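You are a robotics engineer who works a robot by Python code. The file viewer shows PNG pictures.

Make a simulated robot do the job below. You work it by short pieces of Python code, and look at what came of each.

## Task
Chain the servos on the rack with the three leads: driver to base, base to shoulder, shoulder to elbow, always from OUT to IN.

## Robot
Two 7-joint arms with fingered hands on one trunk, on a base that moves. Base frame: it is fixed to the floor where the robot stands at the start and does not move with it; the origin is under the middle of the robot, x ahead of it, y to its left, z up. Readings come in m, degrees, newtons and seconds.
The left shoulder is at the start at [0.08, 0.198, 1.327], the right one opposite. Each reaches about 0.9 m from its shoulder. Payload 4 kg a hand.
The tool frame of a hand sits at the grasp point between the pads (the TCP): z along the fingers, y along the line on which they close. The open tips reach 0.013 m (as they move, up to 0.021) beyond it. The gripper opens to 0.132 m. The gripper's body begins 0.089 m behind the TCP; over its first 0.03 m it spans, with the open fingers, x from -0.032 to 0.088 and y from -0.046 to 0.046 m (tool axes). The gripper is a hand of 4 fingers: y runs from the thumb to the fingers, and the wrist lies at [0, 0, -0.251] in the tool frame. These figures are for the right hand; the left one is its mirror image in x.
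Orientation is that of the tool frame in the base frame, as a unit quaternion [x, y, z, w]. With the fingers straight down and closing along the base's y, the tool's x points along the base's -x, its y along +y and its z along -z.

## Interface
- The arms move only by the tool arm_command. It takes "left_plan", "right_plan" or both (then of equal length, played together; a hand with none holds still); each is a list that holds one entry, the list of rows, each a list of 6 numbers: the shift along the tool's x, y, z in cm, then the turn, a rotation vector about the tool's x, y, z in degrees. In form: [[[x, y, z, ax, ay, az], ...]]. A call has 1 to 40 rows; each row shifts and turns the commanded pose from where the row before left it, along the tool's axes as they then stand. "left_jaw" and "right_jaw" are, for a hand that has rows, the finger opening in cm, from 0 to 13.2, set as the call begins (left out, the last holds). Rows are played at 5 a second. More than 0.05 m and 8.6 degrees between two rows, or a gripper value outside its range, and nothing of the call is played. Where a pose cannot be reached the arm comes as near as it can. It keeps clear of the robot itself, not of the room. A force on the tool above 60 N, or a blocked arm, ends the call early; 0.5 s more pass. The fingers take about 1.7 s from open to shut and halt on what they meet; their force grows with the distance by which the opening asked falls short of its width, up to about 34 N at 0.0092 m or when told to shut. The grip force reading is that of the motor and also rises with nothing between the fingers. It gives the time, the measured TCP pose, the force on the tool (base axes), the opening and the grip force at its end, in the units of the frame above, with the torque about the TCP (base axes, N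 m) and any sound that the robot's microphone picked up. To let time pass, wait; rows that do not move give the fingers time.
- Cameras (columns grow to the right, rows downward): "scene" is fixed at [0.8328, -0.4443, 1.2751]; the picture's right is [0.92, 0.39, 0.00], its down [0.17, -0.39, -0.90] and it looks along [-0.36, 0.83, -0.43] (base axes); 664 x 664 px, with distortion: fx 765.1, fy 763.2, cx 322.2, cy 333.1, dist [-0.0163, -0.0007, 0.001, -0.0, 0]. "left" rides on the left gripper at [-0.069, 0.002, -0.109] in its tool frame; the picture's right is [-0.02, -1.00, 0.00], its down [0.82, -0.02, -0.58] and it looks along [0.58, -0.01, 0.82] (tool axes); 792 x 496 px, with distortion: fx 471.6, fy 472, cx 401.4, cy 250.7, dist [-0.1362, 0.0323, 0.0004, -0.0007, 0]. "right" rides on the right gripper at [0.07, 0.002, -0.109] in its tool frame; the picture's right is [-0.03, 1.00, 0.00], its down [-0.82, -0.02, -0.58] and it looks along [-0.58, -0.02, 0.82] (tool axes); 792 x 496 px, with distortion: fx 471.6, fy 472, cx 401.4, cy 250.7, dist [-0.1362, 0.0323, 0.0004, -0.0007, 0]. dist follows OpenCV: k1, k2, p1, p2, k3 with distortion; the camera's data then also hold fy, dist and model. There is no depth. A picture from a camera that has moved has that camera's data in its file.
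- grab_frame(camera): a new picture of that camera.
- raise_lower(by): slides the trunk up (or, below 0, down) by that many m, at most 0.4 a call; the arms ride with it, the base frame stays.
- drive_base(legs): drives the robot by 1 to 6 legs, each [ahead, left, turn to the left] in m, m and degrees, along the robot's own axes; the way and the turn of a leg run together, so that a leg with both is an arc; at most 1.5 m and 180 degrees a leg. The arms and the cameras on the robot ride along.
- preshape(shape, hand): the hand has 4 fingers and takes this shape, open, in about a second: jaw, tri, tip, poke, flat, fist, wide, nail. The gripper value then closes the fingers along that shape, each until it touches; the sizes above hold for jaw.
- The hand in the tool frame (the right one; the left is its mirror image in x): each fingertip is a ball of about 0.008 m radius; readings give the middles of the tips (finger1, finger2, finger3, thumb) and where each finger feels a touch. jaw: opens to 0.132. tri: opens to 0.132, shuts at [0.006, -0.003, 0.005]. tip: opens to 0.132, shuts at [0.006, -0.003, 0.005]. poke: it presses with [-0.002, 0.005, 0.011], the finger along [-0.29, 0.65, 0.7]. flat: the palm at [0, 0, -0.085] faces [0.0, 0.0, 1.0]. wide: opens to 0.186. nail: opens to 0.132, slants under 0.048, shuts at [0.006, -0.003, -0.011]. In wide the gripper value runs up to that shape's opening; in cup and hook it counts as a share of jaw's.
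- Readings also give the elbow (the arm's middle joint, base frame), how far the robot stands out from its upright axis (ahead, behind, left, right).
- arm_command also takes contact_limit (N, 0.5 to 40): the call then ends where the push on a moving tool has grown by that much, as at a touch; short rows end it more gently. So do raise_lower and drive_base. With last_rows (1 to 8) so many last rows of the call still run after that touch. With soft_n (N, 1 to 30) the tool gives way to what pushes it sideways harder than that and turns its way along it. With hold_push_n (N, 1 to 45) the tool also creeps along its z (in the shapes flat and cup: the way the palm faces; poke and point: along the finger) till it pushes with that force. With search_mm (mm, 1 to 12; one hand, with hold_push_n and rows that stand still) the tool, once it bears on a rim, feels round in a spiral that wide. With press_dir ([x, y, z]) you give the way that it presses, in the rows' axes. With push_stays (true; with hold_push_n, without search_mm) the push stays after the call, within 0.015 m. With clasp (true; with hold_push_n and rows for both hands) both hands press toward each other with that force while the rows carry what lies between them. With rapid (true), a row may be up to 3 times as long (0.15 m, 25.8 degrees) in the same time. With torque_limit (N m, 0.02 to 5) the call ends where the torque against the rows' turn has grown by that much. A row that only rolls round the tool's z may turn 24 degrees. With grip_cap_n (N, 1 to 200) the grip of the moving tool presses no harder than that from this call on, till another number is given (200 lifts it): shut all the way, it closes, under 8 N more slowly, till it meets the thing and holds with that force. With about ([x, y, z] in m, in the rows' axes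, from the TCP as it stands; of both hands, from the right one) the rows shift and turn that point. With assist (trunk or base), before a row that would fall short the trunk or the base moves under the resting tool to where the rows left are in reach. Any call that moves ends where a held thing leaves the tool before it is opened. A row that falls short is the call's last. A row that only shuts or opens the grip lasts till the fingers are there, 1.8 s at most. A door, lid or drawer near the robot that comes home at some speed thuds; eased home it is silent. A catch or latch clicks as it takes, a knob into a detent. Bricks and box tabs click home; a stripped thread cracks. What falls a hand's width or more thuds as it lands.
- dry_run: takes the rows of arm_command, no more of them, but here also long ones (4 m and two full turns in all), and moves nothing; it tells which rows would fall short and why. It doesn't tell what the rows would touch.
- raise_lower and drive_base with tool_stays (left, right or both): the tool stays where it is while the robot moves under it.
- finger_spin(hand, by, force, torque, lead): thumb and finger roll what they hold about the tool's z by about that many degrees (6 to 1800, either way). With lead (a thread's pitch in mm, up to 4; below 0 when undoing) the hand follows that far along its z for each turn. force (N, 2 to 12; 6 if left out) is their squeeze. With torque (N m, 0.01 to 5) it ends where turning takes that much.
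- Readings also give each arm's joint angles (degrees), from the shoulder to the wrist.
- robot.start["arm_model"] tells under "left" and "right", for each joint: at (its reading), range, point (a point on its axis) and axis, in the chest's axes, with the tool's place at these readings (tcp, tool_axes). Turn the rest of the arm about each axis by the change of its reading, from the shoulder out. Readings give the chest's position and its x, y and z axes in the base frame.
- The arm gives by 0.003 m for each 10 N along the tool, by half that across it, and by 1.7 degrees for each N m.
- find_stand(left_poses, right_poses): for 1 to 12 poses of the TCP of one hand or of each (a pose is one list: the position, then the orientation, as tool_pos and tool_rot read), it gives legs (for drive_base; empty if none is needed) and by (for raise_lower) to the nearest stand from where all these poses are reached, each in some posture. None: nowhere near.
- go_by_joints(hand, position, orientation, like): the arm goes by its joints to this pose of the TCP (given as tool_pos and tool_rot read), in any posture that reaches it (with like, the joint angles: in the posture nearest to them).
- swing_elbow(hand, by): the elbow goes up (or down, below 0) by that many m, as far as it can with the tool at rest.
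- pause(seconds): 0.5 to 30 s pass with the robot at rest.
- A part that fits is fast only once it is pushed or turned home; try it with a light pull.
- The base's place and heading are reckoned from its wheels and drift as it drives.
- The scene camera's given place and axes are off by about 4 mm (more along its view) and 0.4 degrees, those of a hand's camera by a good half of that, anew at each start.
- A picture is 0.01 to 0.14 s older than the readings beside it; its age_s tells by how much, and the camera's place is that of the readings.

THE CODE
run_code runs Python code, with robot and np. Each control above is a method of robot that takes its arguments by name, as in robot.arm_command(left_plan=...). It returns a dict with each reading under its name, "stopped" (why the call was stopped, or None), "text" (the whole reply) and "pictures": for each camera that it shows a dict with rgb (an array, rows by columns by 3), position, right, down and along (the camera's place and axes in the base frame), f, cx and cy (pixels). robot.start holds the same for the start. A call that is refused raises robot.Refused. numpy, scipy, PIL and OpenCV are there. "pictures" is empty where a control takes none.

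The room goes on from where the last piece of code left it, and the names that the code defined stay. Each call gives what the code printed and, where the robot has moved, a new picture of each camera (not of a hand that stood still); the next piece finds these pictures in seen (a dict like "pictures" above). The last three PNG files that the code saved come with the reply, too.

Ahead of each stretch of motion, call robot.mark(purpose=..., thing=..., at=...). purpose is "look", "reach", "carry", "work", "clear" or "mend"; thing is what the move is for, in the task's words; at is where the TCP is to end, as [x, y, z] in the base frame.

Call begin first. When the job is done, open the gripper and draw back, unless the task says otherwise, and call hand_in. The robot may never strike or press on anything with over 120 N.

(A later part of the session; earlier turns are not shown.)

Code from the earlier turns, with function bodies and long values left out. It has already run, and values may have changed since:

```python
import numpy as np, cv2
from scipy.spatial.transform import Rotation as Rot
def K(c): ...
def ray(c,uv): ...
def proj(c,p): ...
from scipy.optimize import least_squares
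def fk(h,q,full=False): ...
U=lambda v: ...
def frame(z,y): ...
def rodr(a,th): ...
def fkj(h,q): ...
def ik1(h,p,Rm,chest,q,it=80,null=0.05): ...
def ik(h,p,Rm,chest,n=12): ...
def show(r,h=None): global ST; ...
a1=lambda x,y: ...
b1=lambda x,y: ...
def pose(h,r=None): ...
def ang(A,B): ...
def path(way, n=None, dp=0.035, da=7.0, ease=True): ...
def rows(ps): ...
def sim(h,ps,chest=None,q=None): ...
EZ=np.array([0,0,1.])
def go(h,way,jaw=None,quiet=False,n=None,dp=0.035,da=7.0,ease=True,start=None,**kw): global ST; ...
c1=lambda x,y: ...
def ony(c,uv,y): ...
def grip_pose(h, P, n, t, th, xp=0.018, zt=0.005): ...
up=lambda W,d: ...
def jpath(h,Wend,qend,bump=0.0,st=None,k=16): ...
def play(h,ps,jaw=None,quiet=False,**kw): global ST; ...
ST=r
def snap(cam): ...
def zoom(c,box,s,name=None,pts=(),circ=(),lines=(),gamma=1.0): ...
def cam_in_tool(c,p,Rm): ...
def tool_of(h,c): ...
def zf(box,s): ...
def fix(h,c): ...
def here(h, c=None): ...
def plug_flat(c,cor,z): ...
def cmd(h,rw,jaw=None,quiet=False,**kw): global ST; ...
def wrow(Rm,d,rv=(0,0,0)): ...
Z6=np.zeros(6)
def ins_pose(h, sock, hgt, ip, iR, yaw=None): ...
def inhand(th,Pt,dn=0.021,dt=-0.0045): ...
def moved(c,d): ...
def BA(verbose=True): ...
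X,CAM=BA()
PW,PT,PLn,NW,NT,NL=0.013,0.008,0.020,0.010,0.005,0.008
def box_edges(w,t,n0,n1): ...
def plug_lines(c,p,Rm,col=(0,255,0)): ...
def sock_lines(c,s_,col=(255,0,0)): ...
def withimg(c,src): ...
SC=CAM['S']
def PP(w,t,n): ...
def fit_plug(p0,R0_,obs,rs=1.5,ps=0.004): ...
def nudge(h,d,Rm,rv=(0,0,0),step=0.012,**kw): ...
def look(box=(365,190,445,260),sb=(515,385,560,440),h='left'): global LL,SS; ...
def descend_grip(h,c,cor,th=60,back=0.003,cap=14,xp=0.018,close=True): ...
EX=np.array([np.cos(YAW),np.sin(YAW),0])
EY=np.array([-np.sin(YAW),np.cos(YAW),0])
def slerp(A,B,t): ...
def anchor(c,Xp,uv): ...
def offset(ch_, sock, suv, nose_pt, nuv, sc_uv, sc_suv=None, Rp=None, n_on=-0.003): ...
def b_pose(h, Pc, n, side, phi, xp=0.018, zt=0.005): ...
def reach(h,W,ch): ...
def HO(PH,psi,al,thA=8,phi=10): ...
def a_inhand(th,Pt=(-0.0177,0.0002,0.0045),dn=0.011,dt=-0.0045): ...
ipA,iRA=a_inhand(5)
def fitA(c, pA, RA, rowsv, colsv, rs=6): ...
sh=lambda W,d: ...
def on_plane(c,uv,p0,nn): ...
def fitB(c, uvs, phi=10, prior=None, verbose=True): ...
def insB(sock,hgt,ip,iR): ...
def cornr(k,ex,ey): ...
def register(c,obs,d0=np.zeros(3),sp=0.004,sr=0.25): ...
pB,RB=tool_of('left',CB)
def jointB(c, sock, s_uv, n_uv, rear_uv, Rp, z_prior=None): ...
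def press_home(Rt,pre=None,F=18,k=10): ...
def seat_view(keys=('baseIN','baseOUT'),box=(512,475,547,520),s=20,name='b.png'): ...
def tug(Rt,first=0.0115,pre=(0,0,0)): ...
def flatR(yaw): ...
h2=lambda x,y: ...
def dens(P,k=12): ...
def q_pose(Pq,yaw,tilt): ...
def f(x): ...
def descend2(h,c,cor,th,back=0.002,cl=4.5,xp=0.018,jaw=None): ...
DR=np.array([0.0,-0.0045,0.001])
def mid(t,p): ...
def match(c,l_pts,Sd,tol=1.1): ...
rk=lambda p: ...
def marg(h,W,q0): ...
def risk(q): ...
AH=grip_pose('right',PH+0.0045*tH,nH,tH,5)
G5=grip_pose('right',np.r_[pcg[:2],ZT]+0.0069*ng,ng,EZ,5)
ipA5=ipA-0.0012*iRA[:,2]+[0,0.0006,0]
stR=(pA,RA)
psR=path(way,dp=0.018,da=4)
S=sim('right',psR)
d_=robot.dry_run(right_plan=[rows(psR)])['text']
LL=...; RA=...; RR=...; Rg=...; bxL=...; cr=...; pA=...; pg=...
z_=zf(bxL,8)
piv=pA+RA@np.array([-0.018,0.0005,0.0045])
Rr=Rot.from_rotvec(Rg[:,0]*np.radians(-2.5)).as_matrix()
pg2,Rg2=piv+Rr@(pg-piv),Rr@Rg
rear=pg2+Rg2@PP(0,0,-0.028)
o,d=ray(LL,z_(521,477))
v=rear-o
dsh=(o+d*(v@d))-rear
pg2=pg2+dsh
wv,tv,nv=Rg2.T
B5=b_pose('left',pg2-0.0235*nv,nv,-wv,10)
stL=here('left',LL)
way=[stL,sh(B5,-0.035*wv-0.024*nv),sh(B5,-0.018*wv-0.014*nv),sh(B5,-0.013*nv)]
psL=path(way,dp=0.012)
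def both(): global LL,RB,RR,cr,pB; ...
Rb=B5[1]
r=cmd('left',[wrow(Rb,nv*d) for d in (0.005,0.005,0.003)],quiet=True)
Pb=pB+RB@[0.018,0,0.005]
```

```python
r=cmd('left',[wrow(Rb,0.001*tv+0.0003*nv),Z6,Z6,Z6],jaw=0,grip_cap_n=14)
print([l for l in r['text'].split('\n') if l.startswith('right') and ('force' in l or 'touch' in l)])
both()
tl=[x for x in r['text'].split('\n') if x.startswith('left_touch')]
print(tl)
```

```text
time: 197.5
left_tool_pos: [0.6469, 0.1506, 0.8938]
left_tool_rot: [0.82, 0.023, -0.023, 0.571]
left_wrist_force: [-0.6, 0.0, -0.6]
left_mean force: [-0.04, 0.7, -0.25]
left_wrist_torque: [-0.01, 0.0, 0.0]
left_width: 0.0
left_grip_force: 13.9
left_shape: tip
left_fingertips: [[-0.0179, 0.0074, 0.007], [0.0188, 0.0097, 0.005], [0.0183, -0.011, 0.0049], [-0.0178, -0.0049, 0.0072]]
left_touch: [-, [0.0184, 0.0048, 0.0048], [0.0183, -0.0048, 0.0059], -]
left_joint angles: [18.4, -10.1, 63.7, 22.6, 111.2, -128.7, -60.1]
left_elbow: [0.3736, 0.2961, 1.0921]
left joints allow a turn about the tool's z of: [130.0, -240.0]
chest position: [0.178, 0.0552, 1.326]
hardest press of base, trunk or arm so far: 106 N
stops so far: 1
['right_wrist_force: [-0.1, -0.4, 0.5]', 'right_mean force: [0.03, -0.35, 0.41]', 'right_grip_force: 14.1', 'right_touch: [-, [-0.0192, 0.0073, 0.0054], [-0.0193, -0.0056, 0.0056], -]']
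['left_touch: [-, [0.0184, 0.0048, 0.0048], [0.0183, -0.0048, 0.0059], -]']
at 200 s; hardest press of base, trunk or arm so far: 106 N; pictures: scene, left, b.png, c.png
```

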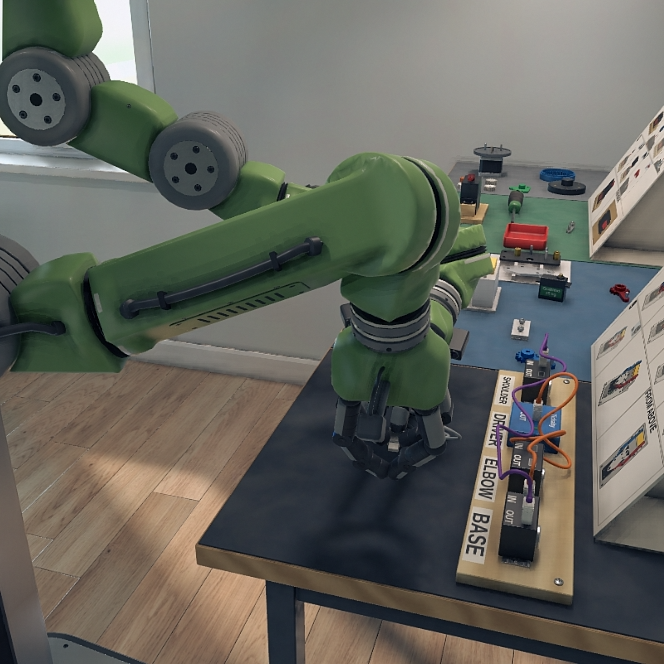

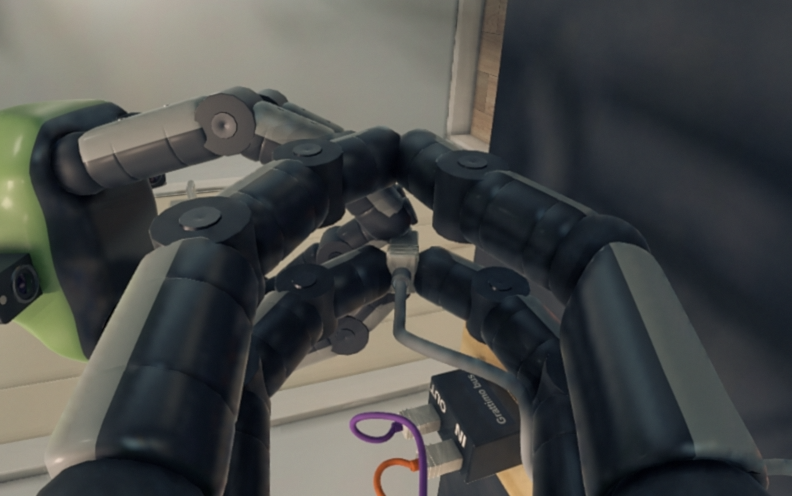

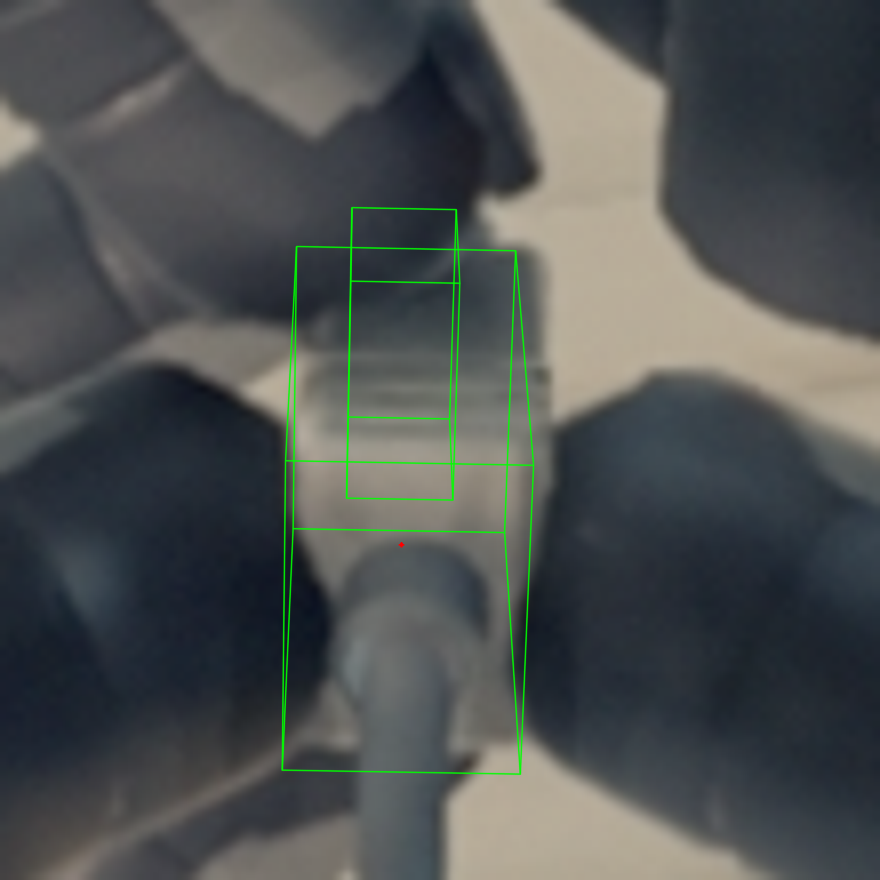

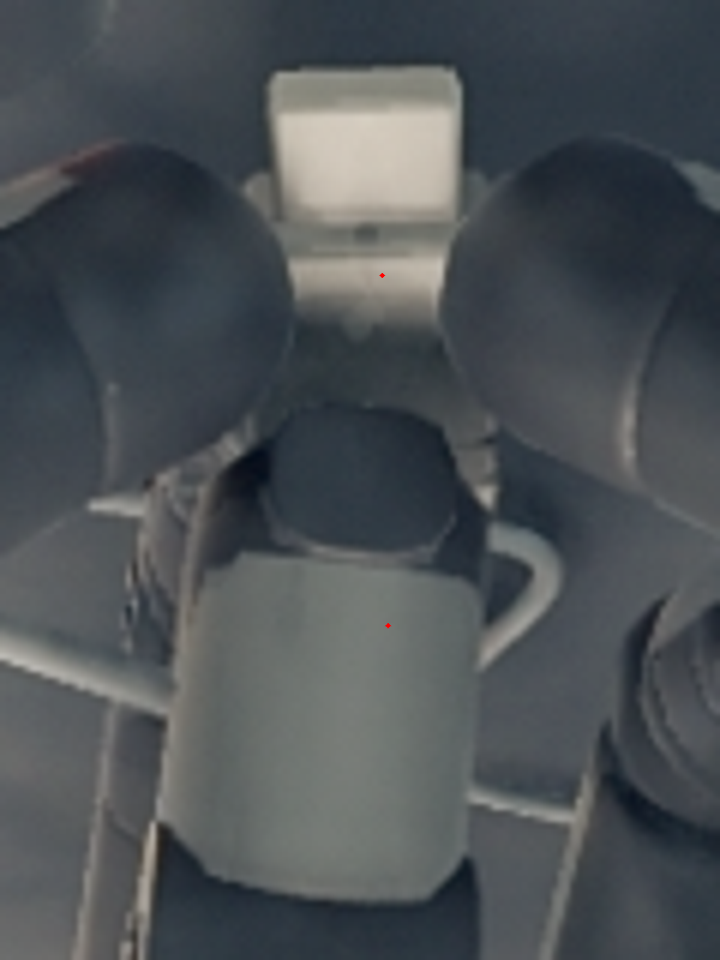

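```python
stR=here('right',RR)
WR=(np.array([0.61,-0.15,0.91]),slerp(stR[1],G5[1],0.85))
psR=[stR,stR,stR]+path([stR,sh(stR,0.018*tv+0.014*nv),(stR[0]+[-0.005,-0.07,0.025],slerp(stR[1],WR[1],0.3)),WR],dp=0.03)[1:]
print(sim('right',psR).round(0)[[0,6,-1]])
d_=robot.dry_run(right_plan=[rows(psR)])['text'];print(d_)
if 'every row' in d_:
    robot.mark(purpose='clear',thing='grey lead plug, now held by the left hand',at=[float(v) for v in WR[0]])
    r=play('right',psR,jaw=2.4);print([l for l in r['text'].split('\n') if 'leant' in l or 'left_touch' in l])
    LL=snap('left')['pictures']['left'];SS=snap('scene')['pictures']['scene'];pB,RB=here('left',LL)
    zoom(LL,(375,205,445,305),11,'b.png',gamma=0.7)
    u=proj(SC,pB+RB@[0.02,0,0.015]-DR);bxS=(int(u[0])-30,int(u[1])-25);print(bxS)
    zoom(SS,(bxS[0],bxS[1],bxS[0]+60,bxS[1]+50),14,'c.png',gamma=0.8)
```

```text
[[-23.   8.  35.  66. 150. 132. -30.   0.]
 [-17.  -8.  61.  57. 138. 140. -42.   0.]
 [ -0. -30.  72.  69. 120. 146. -66.   0.]]
every row is in reach
right fingertips at the last pose, as now bent (base frame): [[0.606, -0.168, 0.906], [0.595, -0.133, 0.905], [0.618, -0.13, 0.904], [0.616, -0.167, 0.906]]
time: 205.8
right_tool_pos: [0.6097, -0.1503, 0.9109]
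right_tool_rot: [0.746, -0.666, 0.011, 0.01]
right_wrist_force: [0.1, -0.5, -0.7]
right_wrist_torque: [-0.03, 0.0, -0.01]
right_width: 0.0234
right_grip_force: 0.0
right_shape: tip
right_fingertips: [[0.0183, 0.0202, 0.005], [-0.0184, 0.0199, 0.0055], [-0.0182, -0.0199, 0.0054], [0.0185, -0.0199, 0.0054]]
right_joint angles: [0.3, -28.0, 68.2, 73.1, 117.3, 148.9, -68.1]
right_elbow: [0.3132, -0.1443, 1.0763]
right joints allow a turn about the tool's z of: [250.0, -120.0]
chest position: [0.1769, 0.0555, 1.33]
hardest press of base, trunk or arm so far: 106 N
stops so far: 1
stopped: None err mm [-0.3 -0.3  0.9] deg 0.22
['left_touch: [-, [0.018, 0.0038, 0.0049], [0.0184, -0.0045, 0.005], -]']
(366, 415)
at 208 s; hardest press of base, trunk or arm so far: 106 N; pictures: scene, right, b.png, c.png
```

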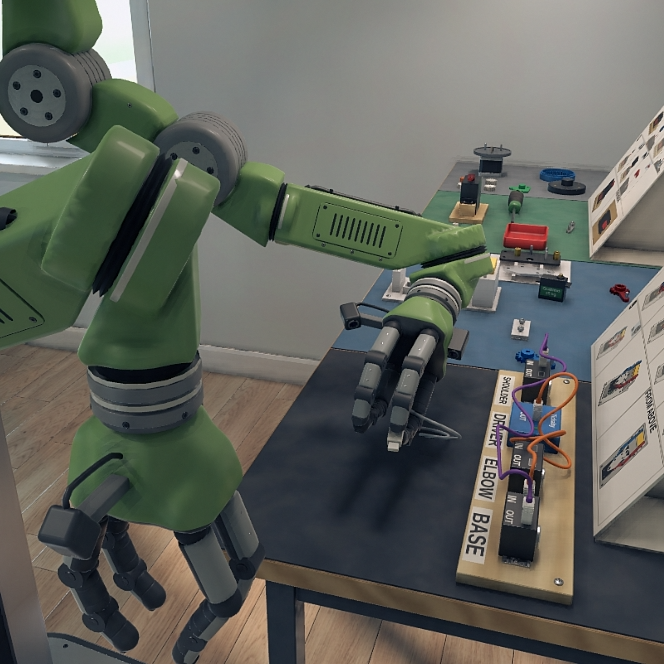

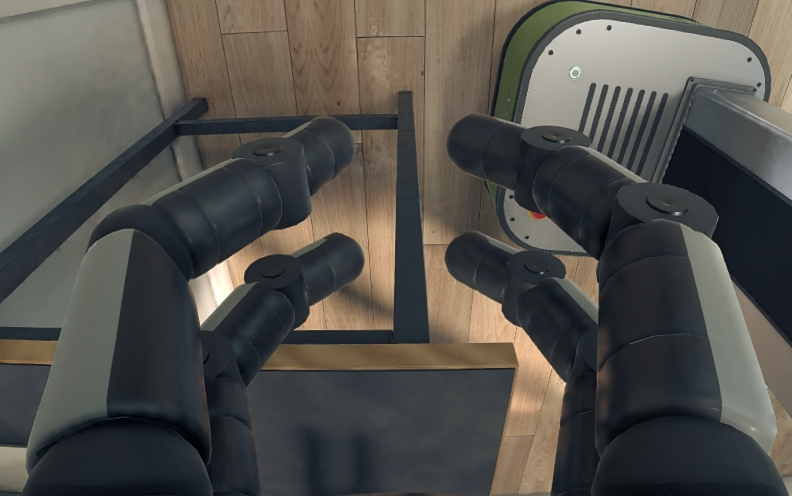

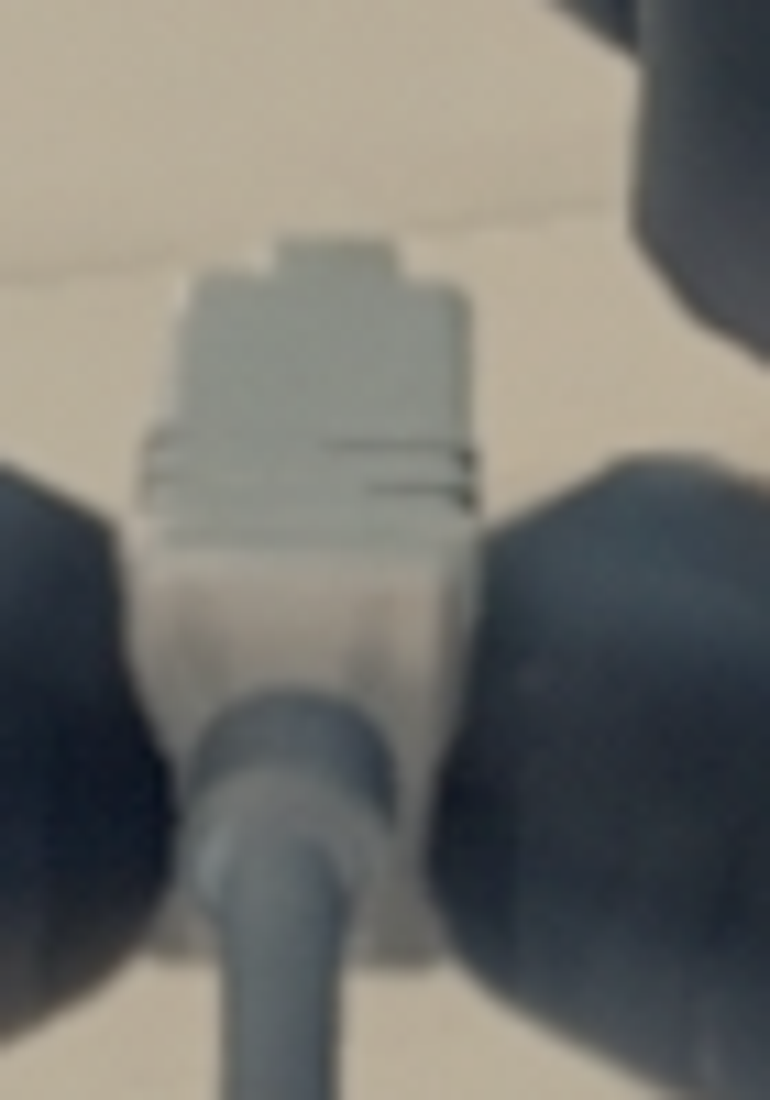

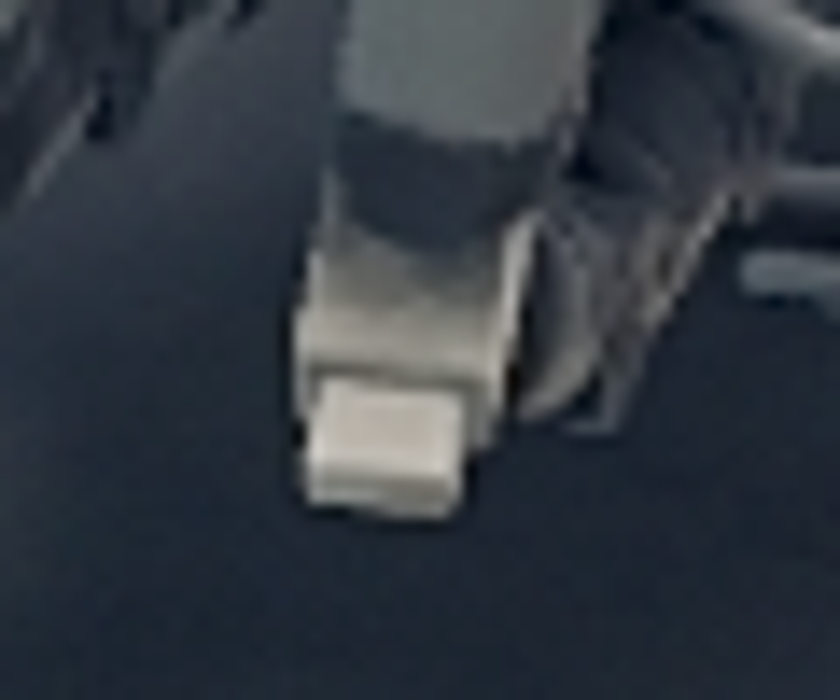

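```python
z_=zf((375,205),11)
ipB5,iRB5=fitB(LL,[z_(337,240),z_(327,280),z_(304,550),z_(296,966)])
print(ipB5,iRB5.round(3))
zoom(LL,(375,205,445,305),11,'b.png',gamma=0.7,lines=plug_lines(LL,pB+RB@ipB5,RB@iRB5))
DR=np.array([-0.0005,-0.003,0.0005])
zoom(SS,(bxS[0],bxS[1],bxS[0]+60,bxS[1]+50),14,'c.png',gamma=0.8,lines=plug_lines(SC,pB+RB@ipB5-DR,RB@iRB5))
I5=insB(X['shOUT']+DR,0.0,ipB5,iRB5)
pre5=sh(I5,-0.035*EX+0.017*EZ)
stL=(pB,RB);ch=np.array(ST['chest position'])
def mid(t,p): return (np.array(p),slerp(RB,I5[1],t))
way=[stL,mid(0.3,(0.665,0.21,0.905)),mid(0.75,(0.68,0.315,0.915)),mid(0.97,pre5[0]+[-0.02,-0.008,0.006]),pre5]
psL=path(way,dp=0.025,da=5.5);S=sim('left',psL)
for (p,Rm),s_ in list(zip(psL,S))[::2]: print(p.round(3),'nose',(p+Rm@ipB5).round(3),'wr',(p-0.251*Rm[:,2]).round(2),s_.round().astype(int))
print(len(psL),robot.dry_run(left_plan=[rows(psL)])['text'])
```

```text
shift w,t,n [ 0.28 -0.41  0.52] rot [ 2.64  1.62 -0.32] [-0.1 -0.3  0.1  0.3  0.  -0.3 -0.1  0.3]
[ 0.0231 -0.0019  0.0285] [[ 0.979  0.014  0.201]
 [-0.005  0.999 -0.046]
 [-0.202  0.044  0.978]]
[0.644 0.151 0.893] nose [0.666 0.125 0.88 ] wr [0.65 0.39 0.98] [  19   -8   53   33  114 -131  -56    0]
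[0.649 0.161 0.896] nose [0.672 0.138 0.88 ] wr [0.64 0.39 0.99] [  20  -10   55   37  111 -130  -50    0]
[0.657 0.182 0.9  ] nose [0.681 0.163 0.88 ] wr [0.63 0.4  1.02] [  22  -15   59   41  105 -126  -42    0]
[0.664 0.204 0.904] nose [0.688 0.19  0.88 ] wr [0.62 0.41 1.04] [  23  -18   62   46   99 -124  -33    0]
[0.668 0.227 0.907] nose [0.691 0.218 0.88 ] wr [0.61 0.41 1.07] [  24  -20   64   50   94 -123  -23    0]
[0.671 0.251 0.91 ] nose [0.692 0.248 0.88 ] wr [0.61 0.42 1.09] [  25  -21   66   53   88 -123  -12    0]
[0.674 0.277 0.913] nose [0.691 0.279 0.881] wr [0.61 0.42 1.11] [  25  -21   68   54   82 -125   -2    0]
[0.677 0.302 0.915] nose [0.691 0.309 0.881] wr [0.62 0.42 1.13] [  25  -19   70   53   77 -126    8    0]
[0.683 0.327 0.914] nose [0.692 0.338 0.88 ] wr [0.64 0.42 1.14] [  24  -16   71   49   70 -127   17    0]
[0.696 0.352 0.909] nose [0.699 0.367 0.875] wr [0.66 0.42 1.15] [  23   -9   70   42   63 -127   25    0]
[0.718 0.371 0.901] nose [0.717 0.387 0.868] wr [0.7  0.42 1.15] [  21    1   64   35   57 -125   30    0]
22 every row is in reach
left fingertips at the last pose, as now bent (base frame): [[0.737, 0.354, 0.896], [0.737, 0.39, 0.891], [0.718, 0.388, 0.89], [0.727, 0.353, 0.897]]
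at 210 s; hardest press of base, trunk or arm so far: 106 N; pictures: scene, b.png, c.png
```

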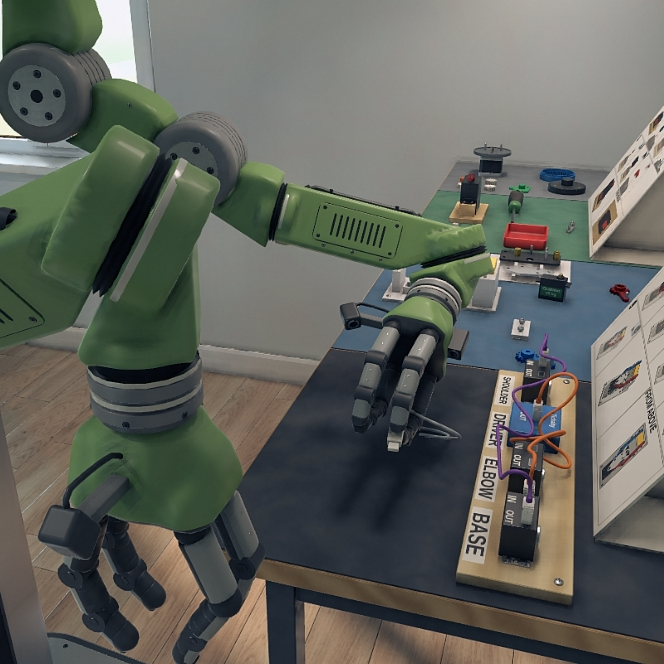

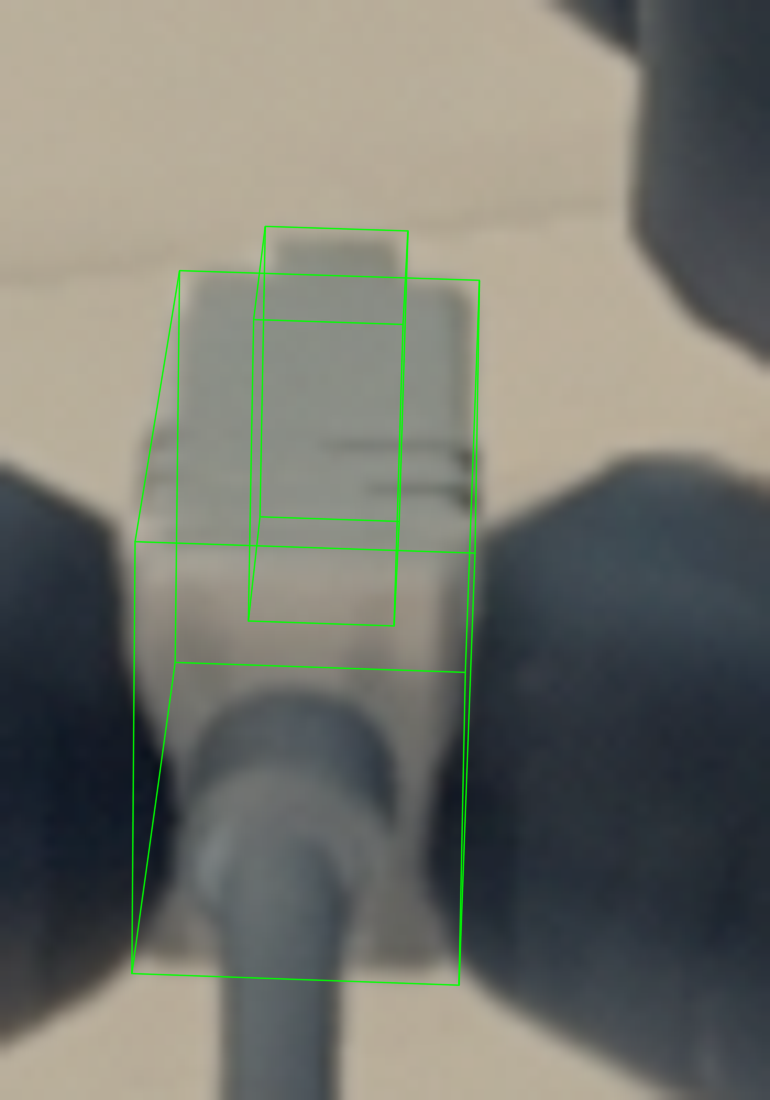

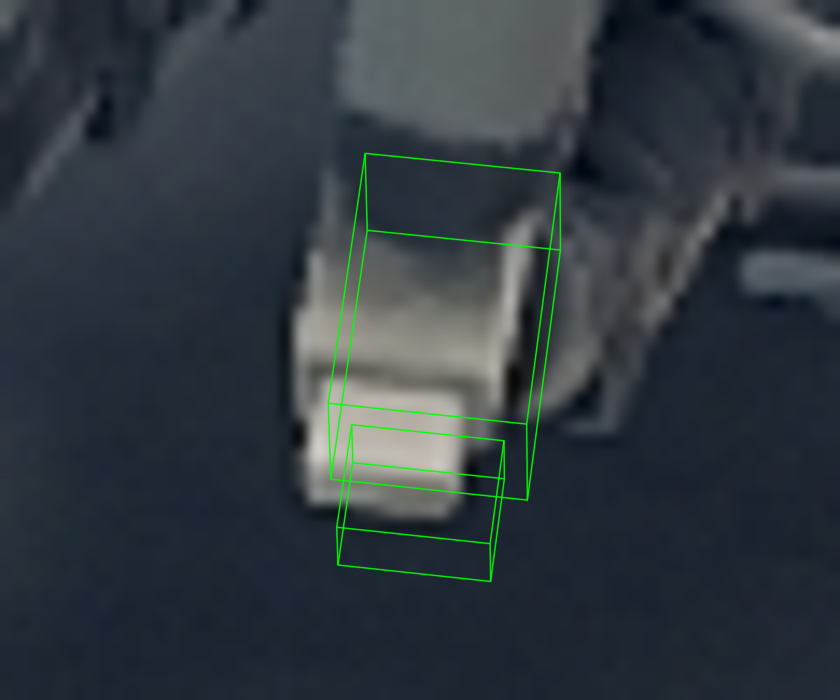

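```python
Rc=Rot.from_rotvec([0,np.radians(-1.2),0]).as_matrix();Pt_=np.array([0.0183,-0.0005,0.005])
iRB5=Rc@iRB5;ipB5=Pt_+Rc@(ipB5-Pt_);print(ipB5,iRB5[:,2])
I5=insB(X['shOUT']+DR,0.0,ipB5,iRB5)
pre5=sh(I5,-0.035*EX+0.017*EZ)
way=[stL,mid(0.3,(0.665,0.21,0.907)),mid(0.75,(0.68,0.315,0.92)),mid(0.97,pre5[0]+[-0.02,-0.008,0.008]),pre5]
psL=path(way,dp=0.025,da=5.5)
robot.mark(purpose='carry',thing='grey lead plug to the shoulder servo OUT socket',at=[float(v) for v in I5[0]])
r=play('left',psL);print([l for l in r['text'].split('\n') if 'leant' in l])
LL=snap('left')['pictures']['left'];SS=snap('scene')['pictures']['scene'];pB,RB=here('left',LL)
zoom(LL,(330,180,480,330),6,'b.png',gamma=0.7,lines=plug_lines(LL,pB+RB@ipB5,RB@iRB5)+sock_lines(LL,X['shOUT']+DR))
zoom(SS,(440,290,600,450),6,'a.png',gamma=0.8)
```

```text
[ 0.0226 -0.0019  0.0286] [ 0.1805 -0.0461  0.9825]
time: 215.9
left_tool_pos: [0.7294, 0.3728, 0.8984]
left_tool_rot: [0.668, 0.738, -0.046, 0.083]
left_wrist_force: [0.7, 0.0, 0.0]
left_wrist_torque: [0.0, 0.02, 0.03]
left_width: 0.0
left_grip_force: 13.9
left_shape: tip
left_fingertips: [[-0.0179, 0.0055, 0.0071], [0.0178, 0.0087, 0.0047], [0.0188, -0.01, 0.0053], [-0.0183, -0.0044, 0.006]]
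left_touch: [-, [0.0196, 0.0038, 0.0043], [0.0178, -0.0048, 0.0051], -]
left_joint angles: [19.6, 2.8, 72.7, 21.4, 51.6, -119.4, 27.7]
left_elbow: [0.4241, 0.315, 1.1495]
left joints allow a turn about the tool's z of: [220.0, -150.0]
chest position: [0.1774, 0.0555, 1.3215]
hardest press of base, trunk or arm so far: 106 N
stops so far: 1
stopped: None err mm [ 1.8 -0.6  0.3] deg 0.36
[]
at 218 s; hardest press of base, trunk or arm so far: 106 N; pictures: scene, left, b.png, a.png
```

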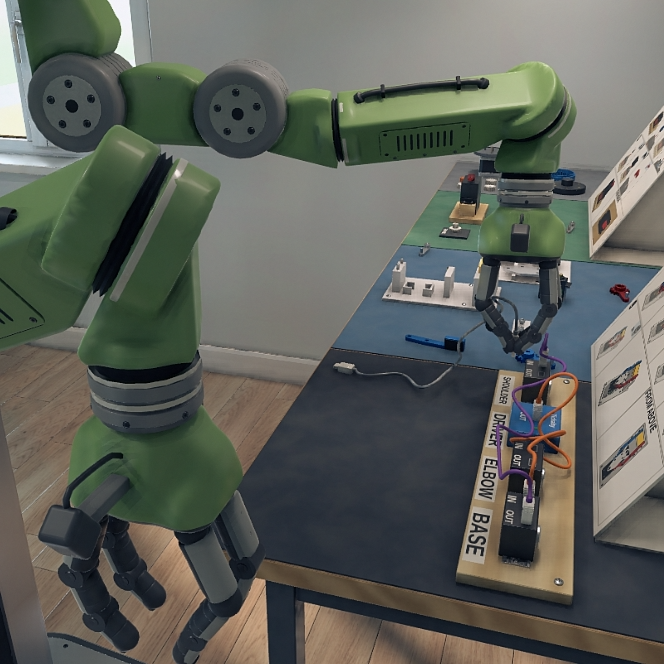

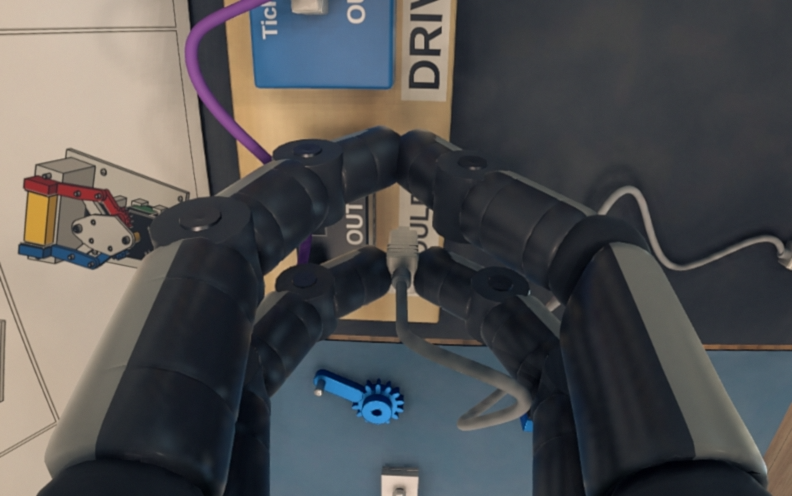

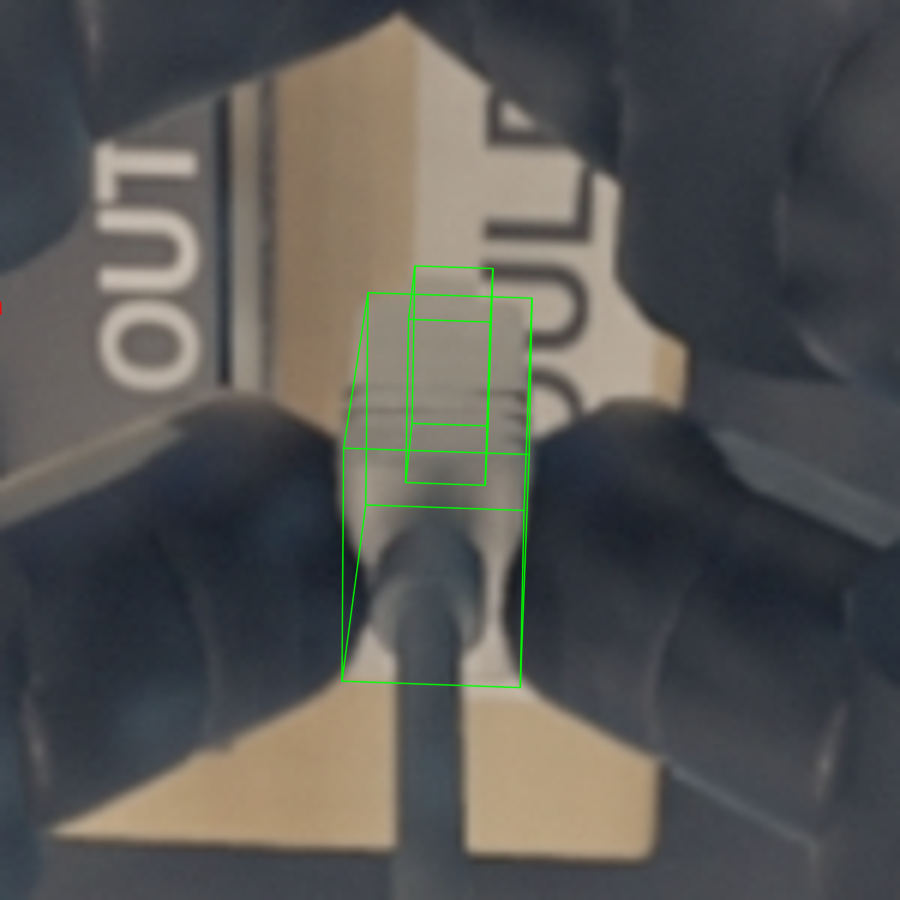

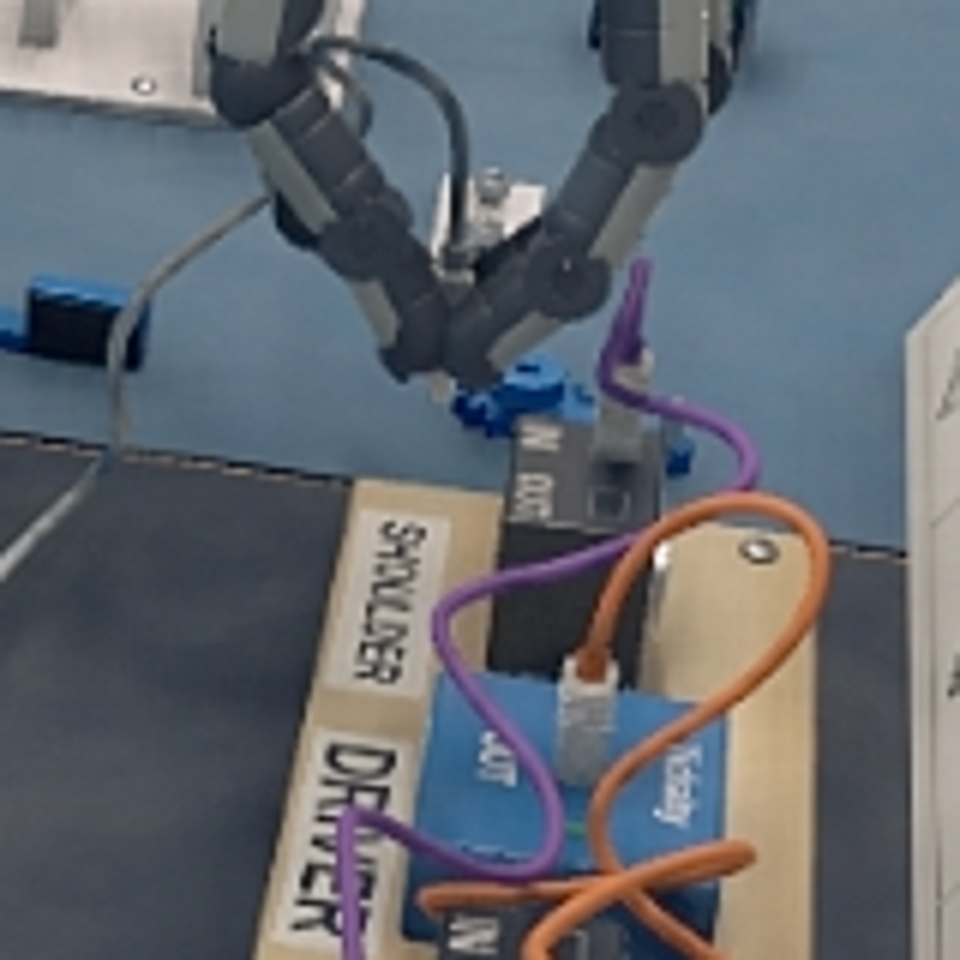

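```python
stL=(pB,RB)
psL=path([stL,sh(I5,-0.014*EX+0.010*EZ),sh(I5,0.007*EZ)],dp=0.008)
r=play('left',psL);print([l for l in r['text'].split('\n') if 'leant' in l])
def lookB(sb=(515,330,570,390)):
    global LL,SS,pB,RB
    LL=snap('left')['pictures']['left'];SS=snap('scene')['pictures']['scene'];pB,RB=here('left',LL)
    zoom(LL,(375,195,445,295),11,'b.png',gamma=0.6);zoom(SS,sb,16,'a.png',gamma=0.75);print('tool',pB)
lookB()
```

```text
time: 221.7
left_tool_pos: [0.7621, 0.3772, 0.8863]
left_tool_rot: [0.672, 0.735, -0.044, 0.081]
left_wrist_force: [-0.2, 0.4, 0.1]
left_wrist_torque: [0.02, -0.02, 0.0]
left_width: 0.0
left_grip_force: 14.1
left_shape: tip
left_fingertips: [[-0.0179, 0.0055, 0.0071], [0.0178, 0.0087, 0.0047], [0.0188, -0.01, 0.0053], [-0.0183, -0.0044, 0.006]]
left_touch: [-, [0.0184, 0.0038, 0.0048], [0.0183, -0.0056, 0.0054], -]
left_joint angles: [18.5, 14.3, 61.3, 17.9, 48.3, -114.4, 24.7]
left_elbow: [0.4548, 0.3228, 1.1496]
left joints allow a turn about the tool's z of: [210.0, -150.0]
chest position: [0.1774, 0.0554, 1.3214]
hardest press of base, trunk or arm so far: 106 N
stops so far: 1
stopped: None err mm [-0.3  0.2 -1.8] deg 0.37
[]
tool [0.762  0.3769 0.8862]
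at 224 s; hardest press of base, trunk or arm so far: 106 N; pictures: scene, left, b.png, a.png
```

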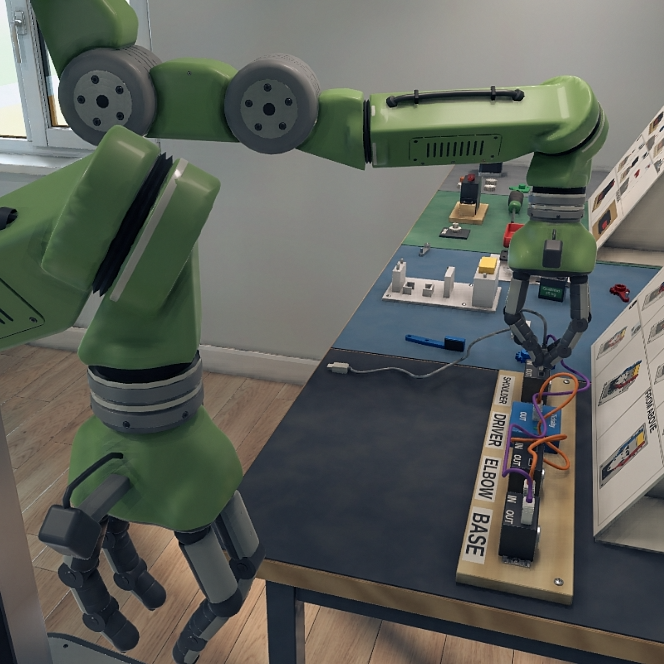

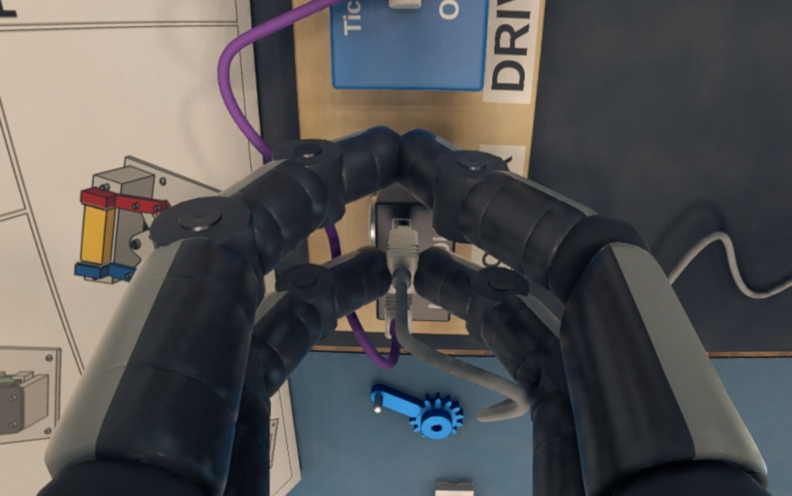

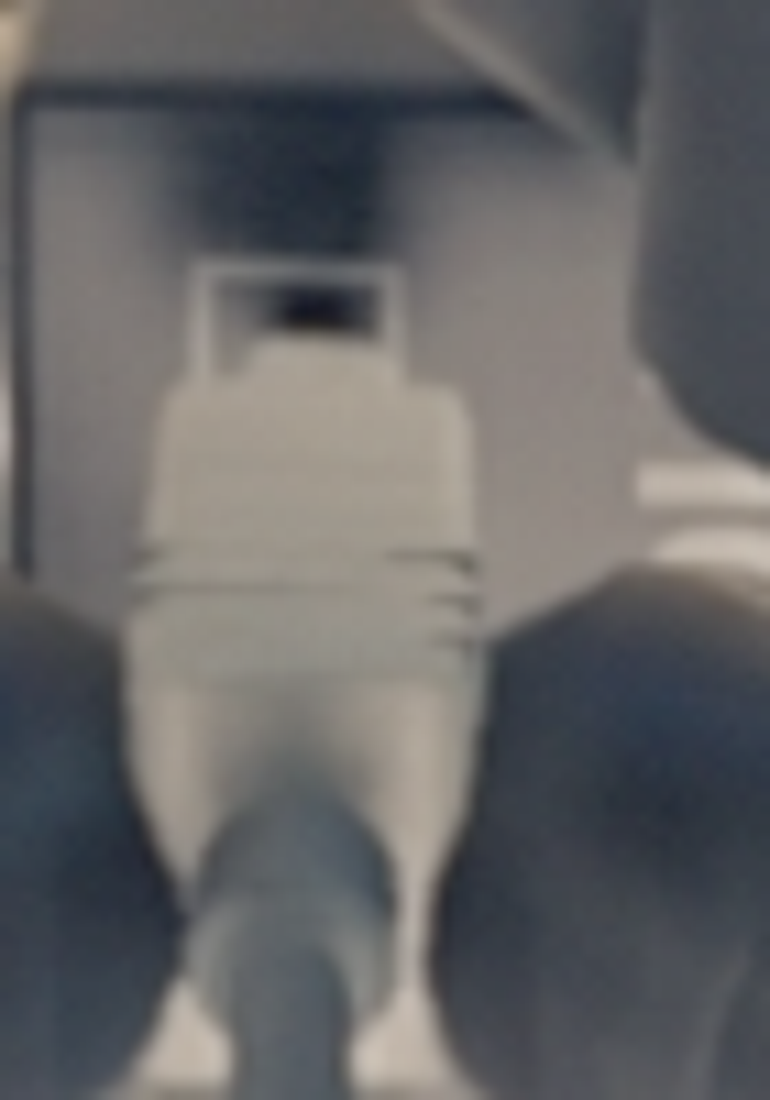

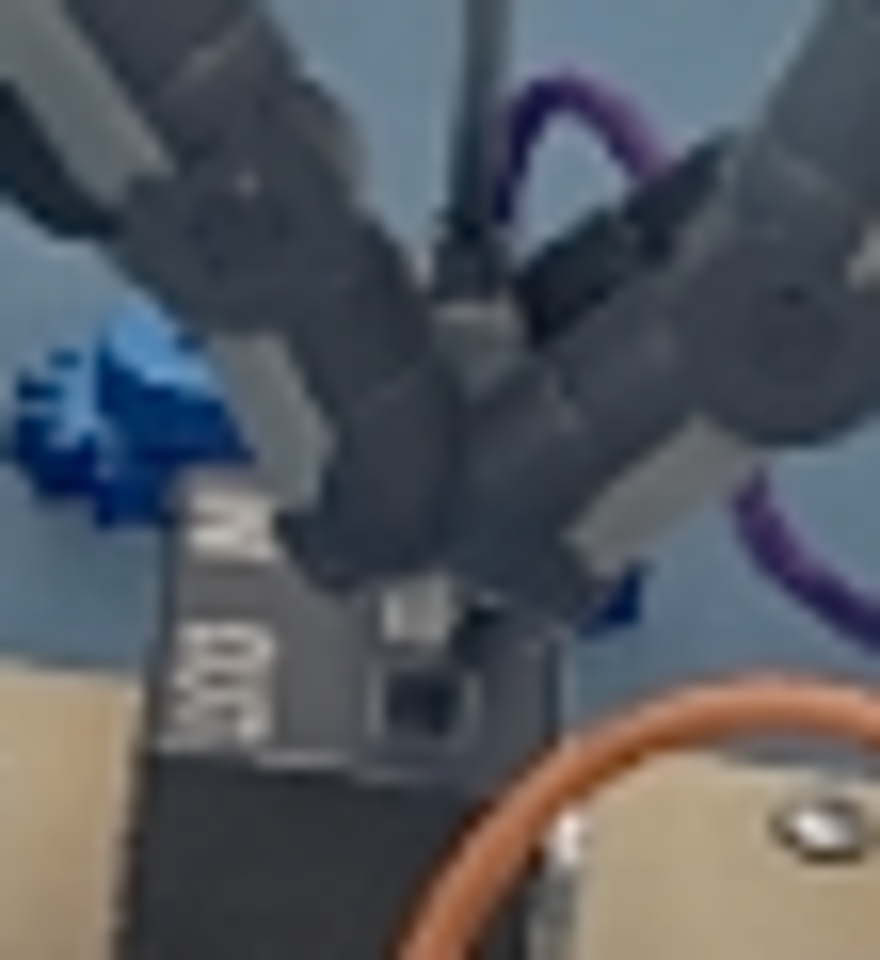

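```python
def jointB2(c,sock,s_uv,n_uv,sc_nuv,sc_suv,Rp):
    ca=anchor(c,X[sock]-EY*0.0059,s_uv);sa=anchor(SC,X[sock],sc_suv)
    def f(x):
        p=X[sock]+x+Rp@PP(-NW/2+.0002,0,-.0002)
        return np.r_[(proj(ca,p)-n_uv)/0.4,(proj(sa,p)-sc_nuv)/0.5]
    s_=least_squares(f,[0,0,0.005],x_scale=1e-3);x=s_.x
    print('nose rel socket: ahead %.2f left %.2f up %.2f mm'%(x@EX*1e3,x@EY*1e3,x[2]*1e3),s_.fun.round(1));return x
zl=zf((375,195),11);zs=zf((515,330),16)
x=jointB2(LL,'shOUT',zl(297,268),zl(320,338),zs(417,645),zs(422,705),RB@iRB5)
ca=anchor(LL,X['shOUT']-EY*0.0059,zl(297,268));d=ca['position']-LL['position'];nose=pB+RB@ipB5+d-X['shOUT'];print('anchor',(d*1e3).round(1),'kin',rk(nose+X['shOUT']))
ip_,iR_=fitB(LL,[zl(320,338),zl(315,382),zl(303,680),zl(296,1090)]);print(ip_,iR_[:,2],'plug axis in world',((RB@iR_)[:,2]@np.array([EX,EY,EZ]).T).round(3))
```

```text
nose rel socket: ahead -0.99 left -2.04 up 8.16 mm [-0.  -0.  -0.1 -0. ]
anchor [-0.5  1.4  0.6] kin [-1.4, -1.4, 6.2]
shift w,t,n [ 0.33 -0.32 -0.02] rot [ 1.55 -0.32 -0.39] [-0.1 -0.5  0.1  0.6  0.1 -0.3 -0.1  0.2]
[ 0.0223 -0.0014  0.0281] [ 0.168  -0.027   0.9854] plug axis in world [ 0.019 -0.009 -1.   ]
at 224 s; hardest press of base, trunk or arm so far: 106 N; pictures: none, as the robot has not moved
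```

```python
Rt=I5[1]
d=0.0011*EX+0.0017*EY-0.0048*EZ
r=cmd('left',[wrow(Rt,d*0.5),wrow(Rt,d*0.35),wrow(Rt,d*0.15)],quiet=True);print(r['left_wrist_force'])
lookB()
```

```text
[-0.4, -0.3, 0.4]
tool [0.7624 0.3784 0.8808]
at 228 s; hardest press of base, trunk or arm so far: 106 N; pictures: scene, left, b.png, a.png
```

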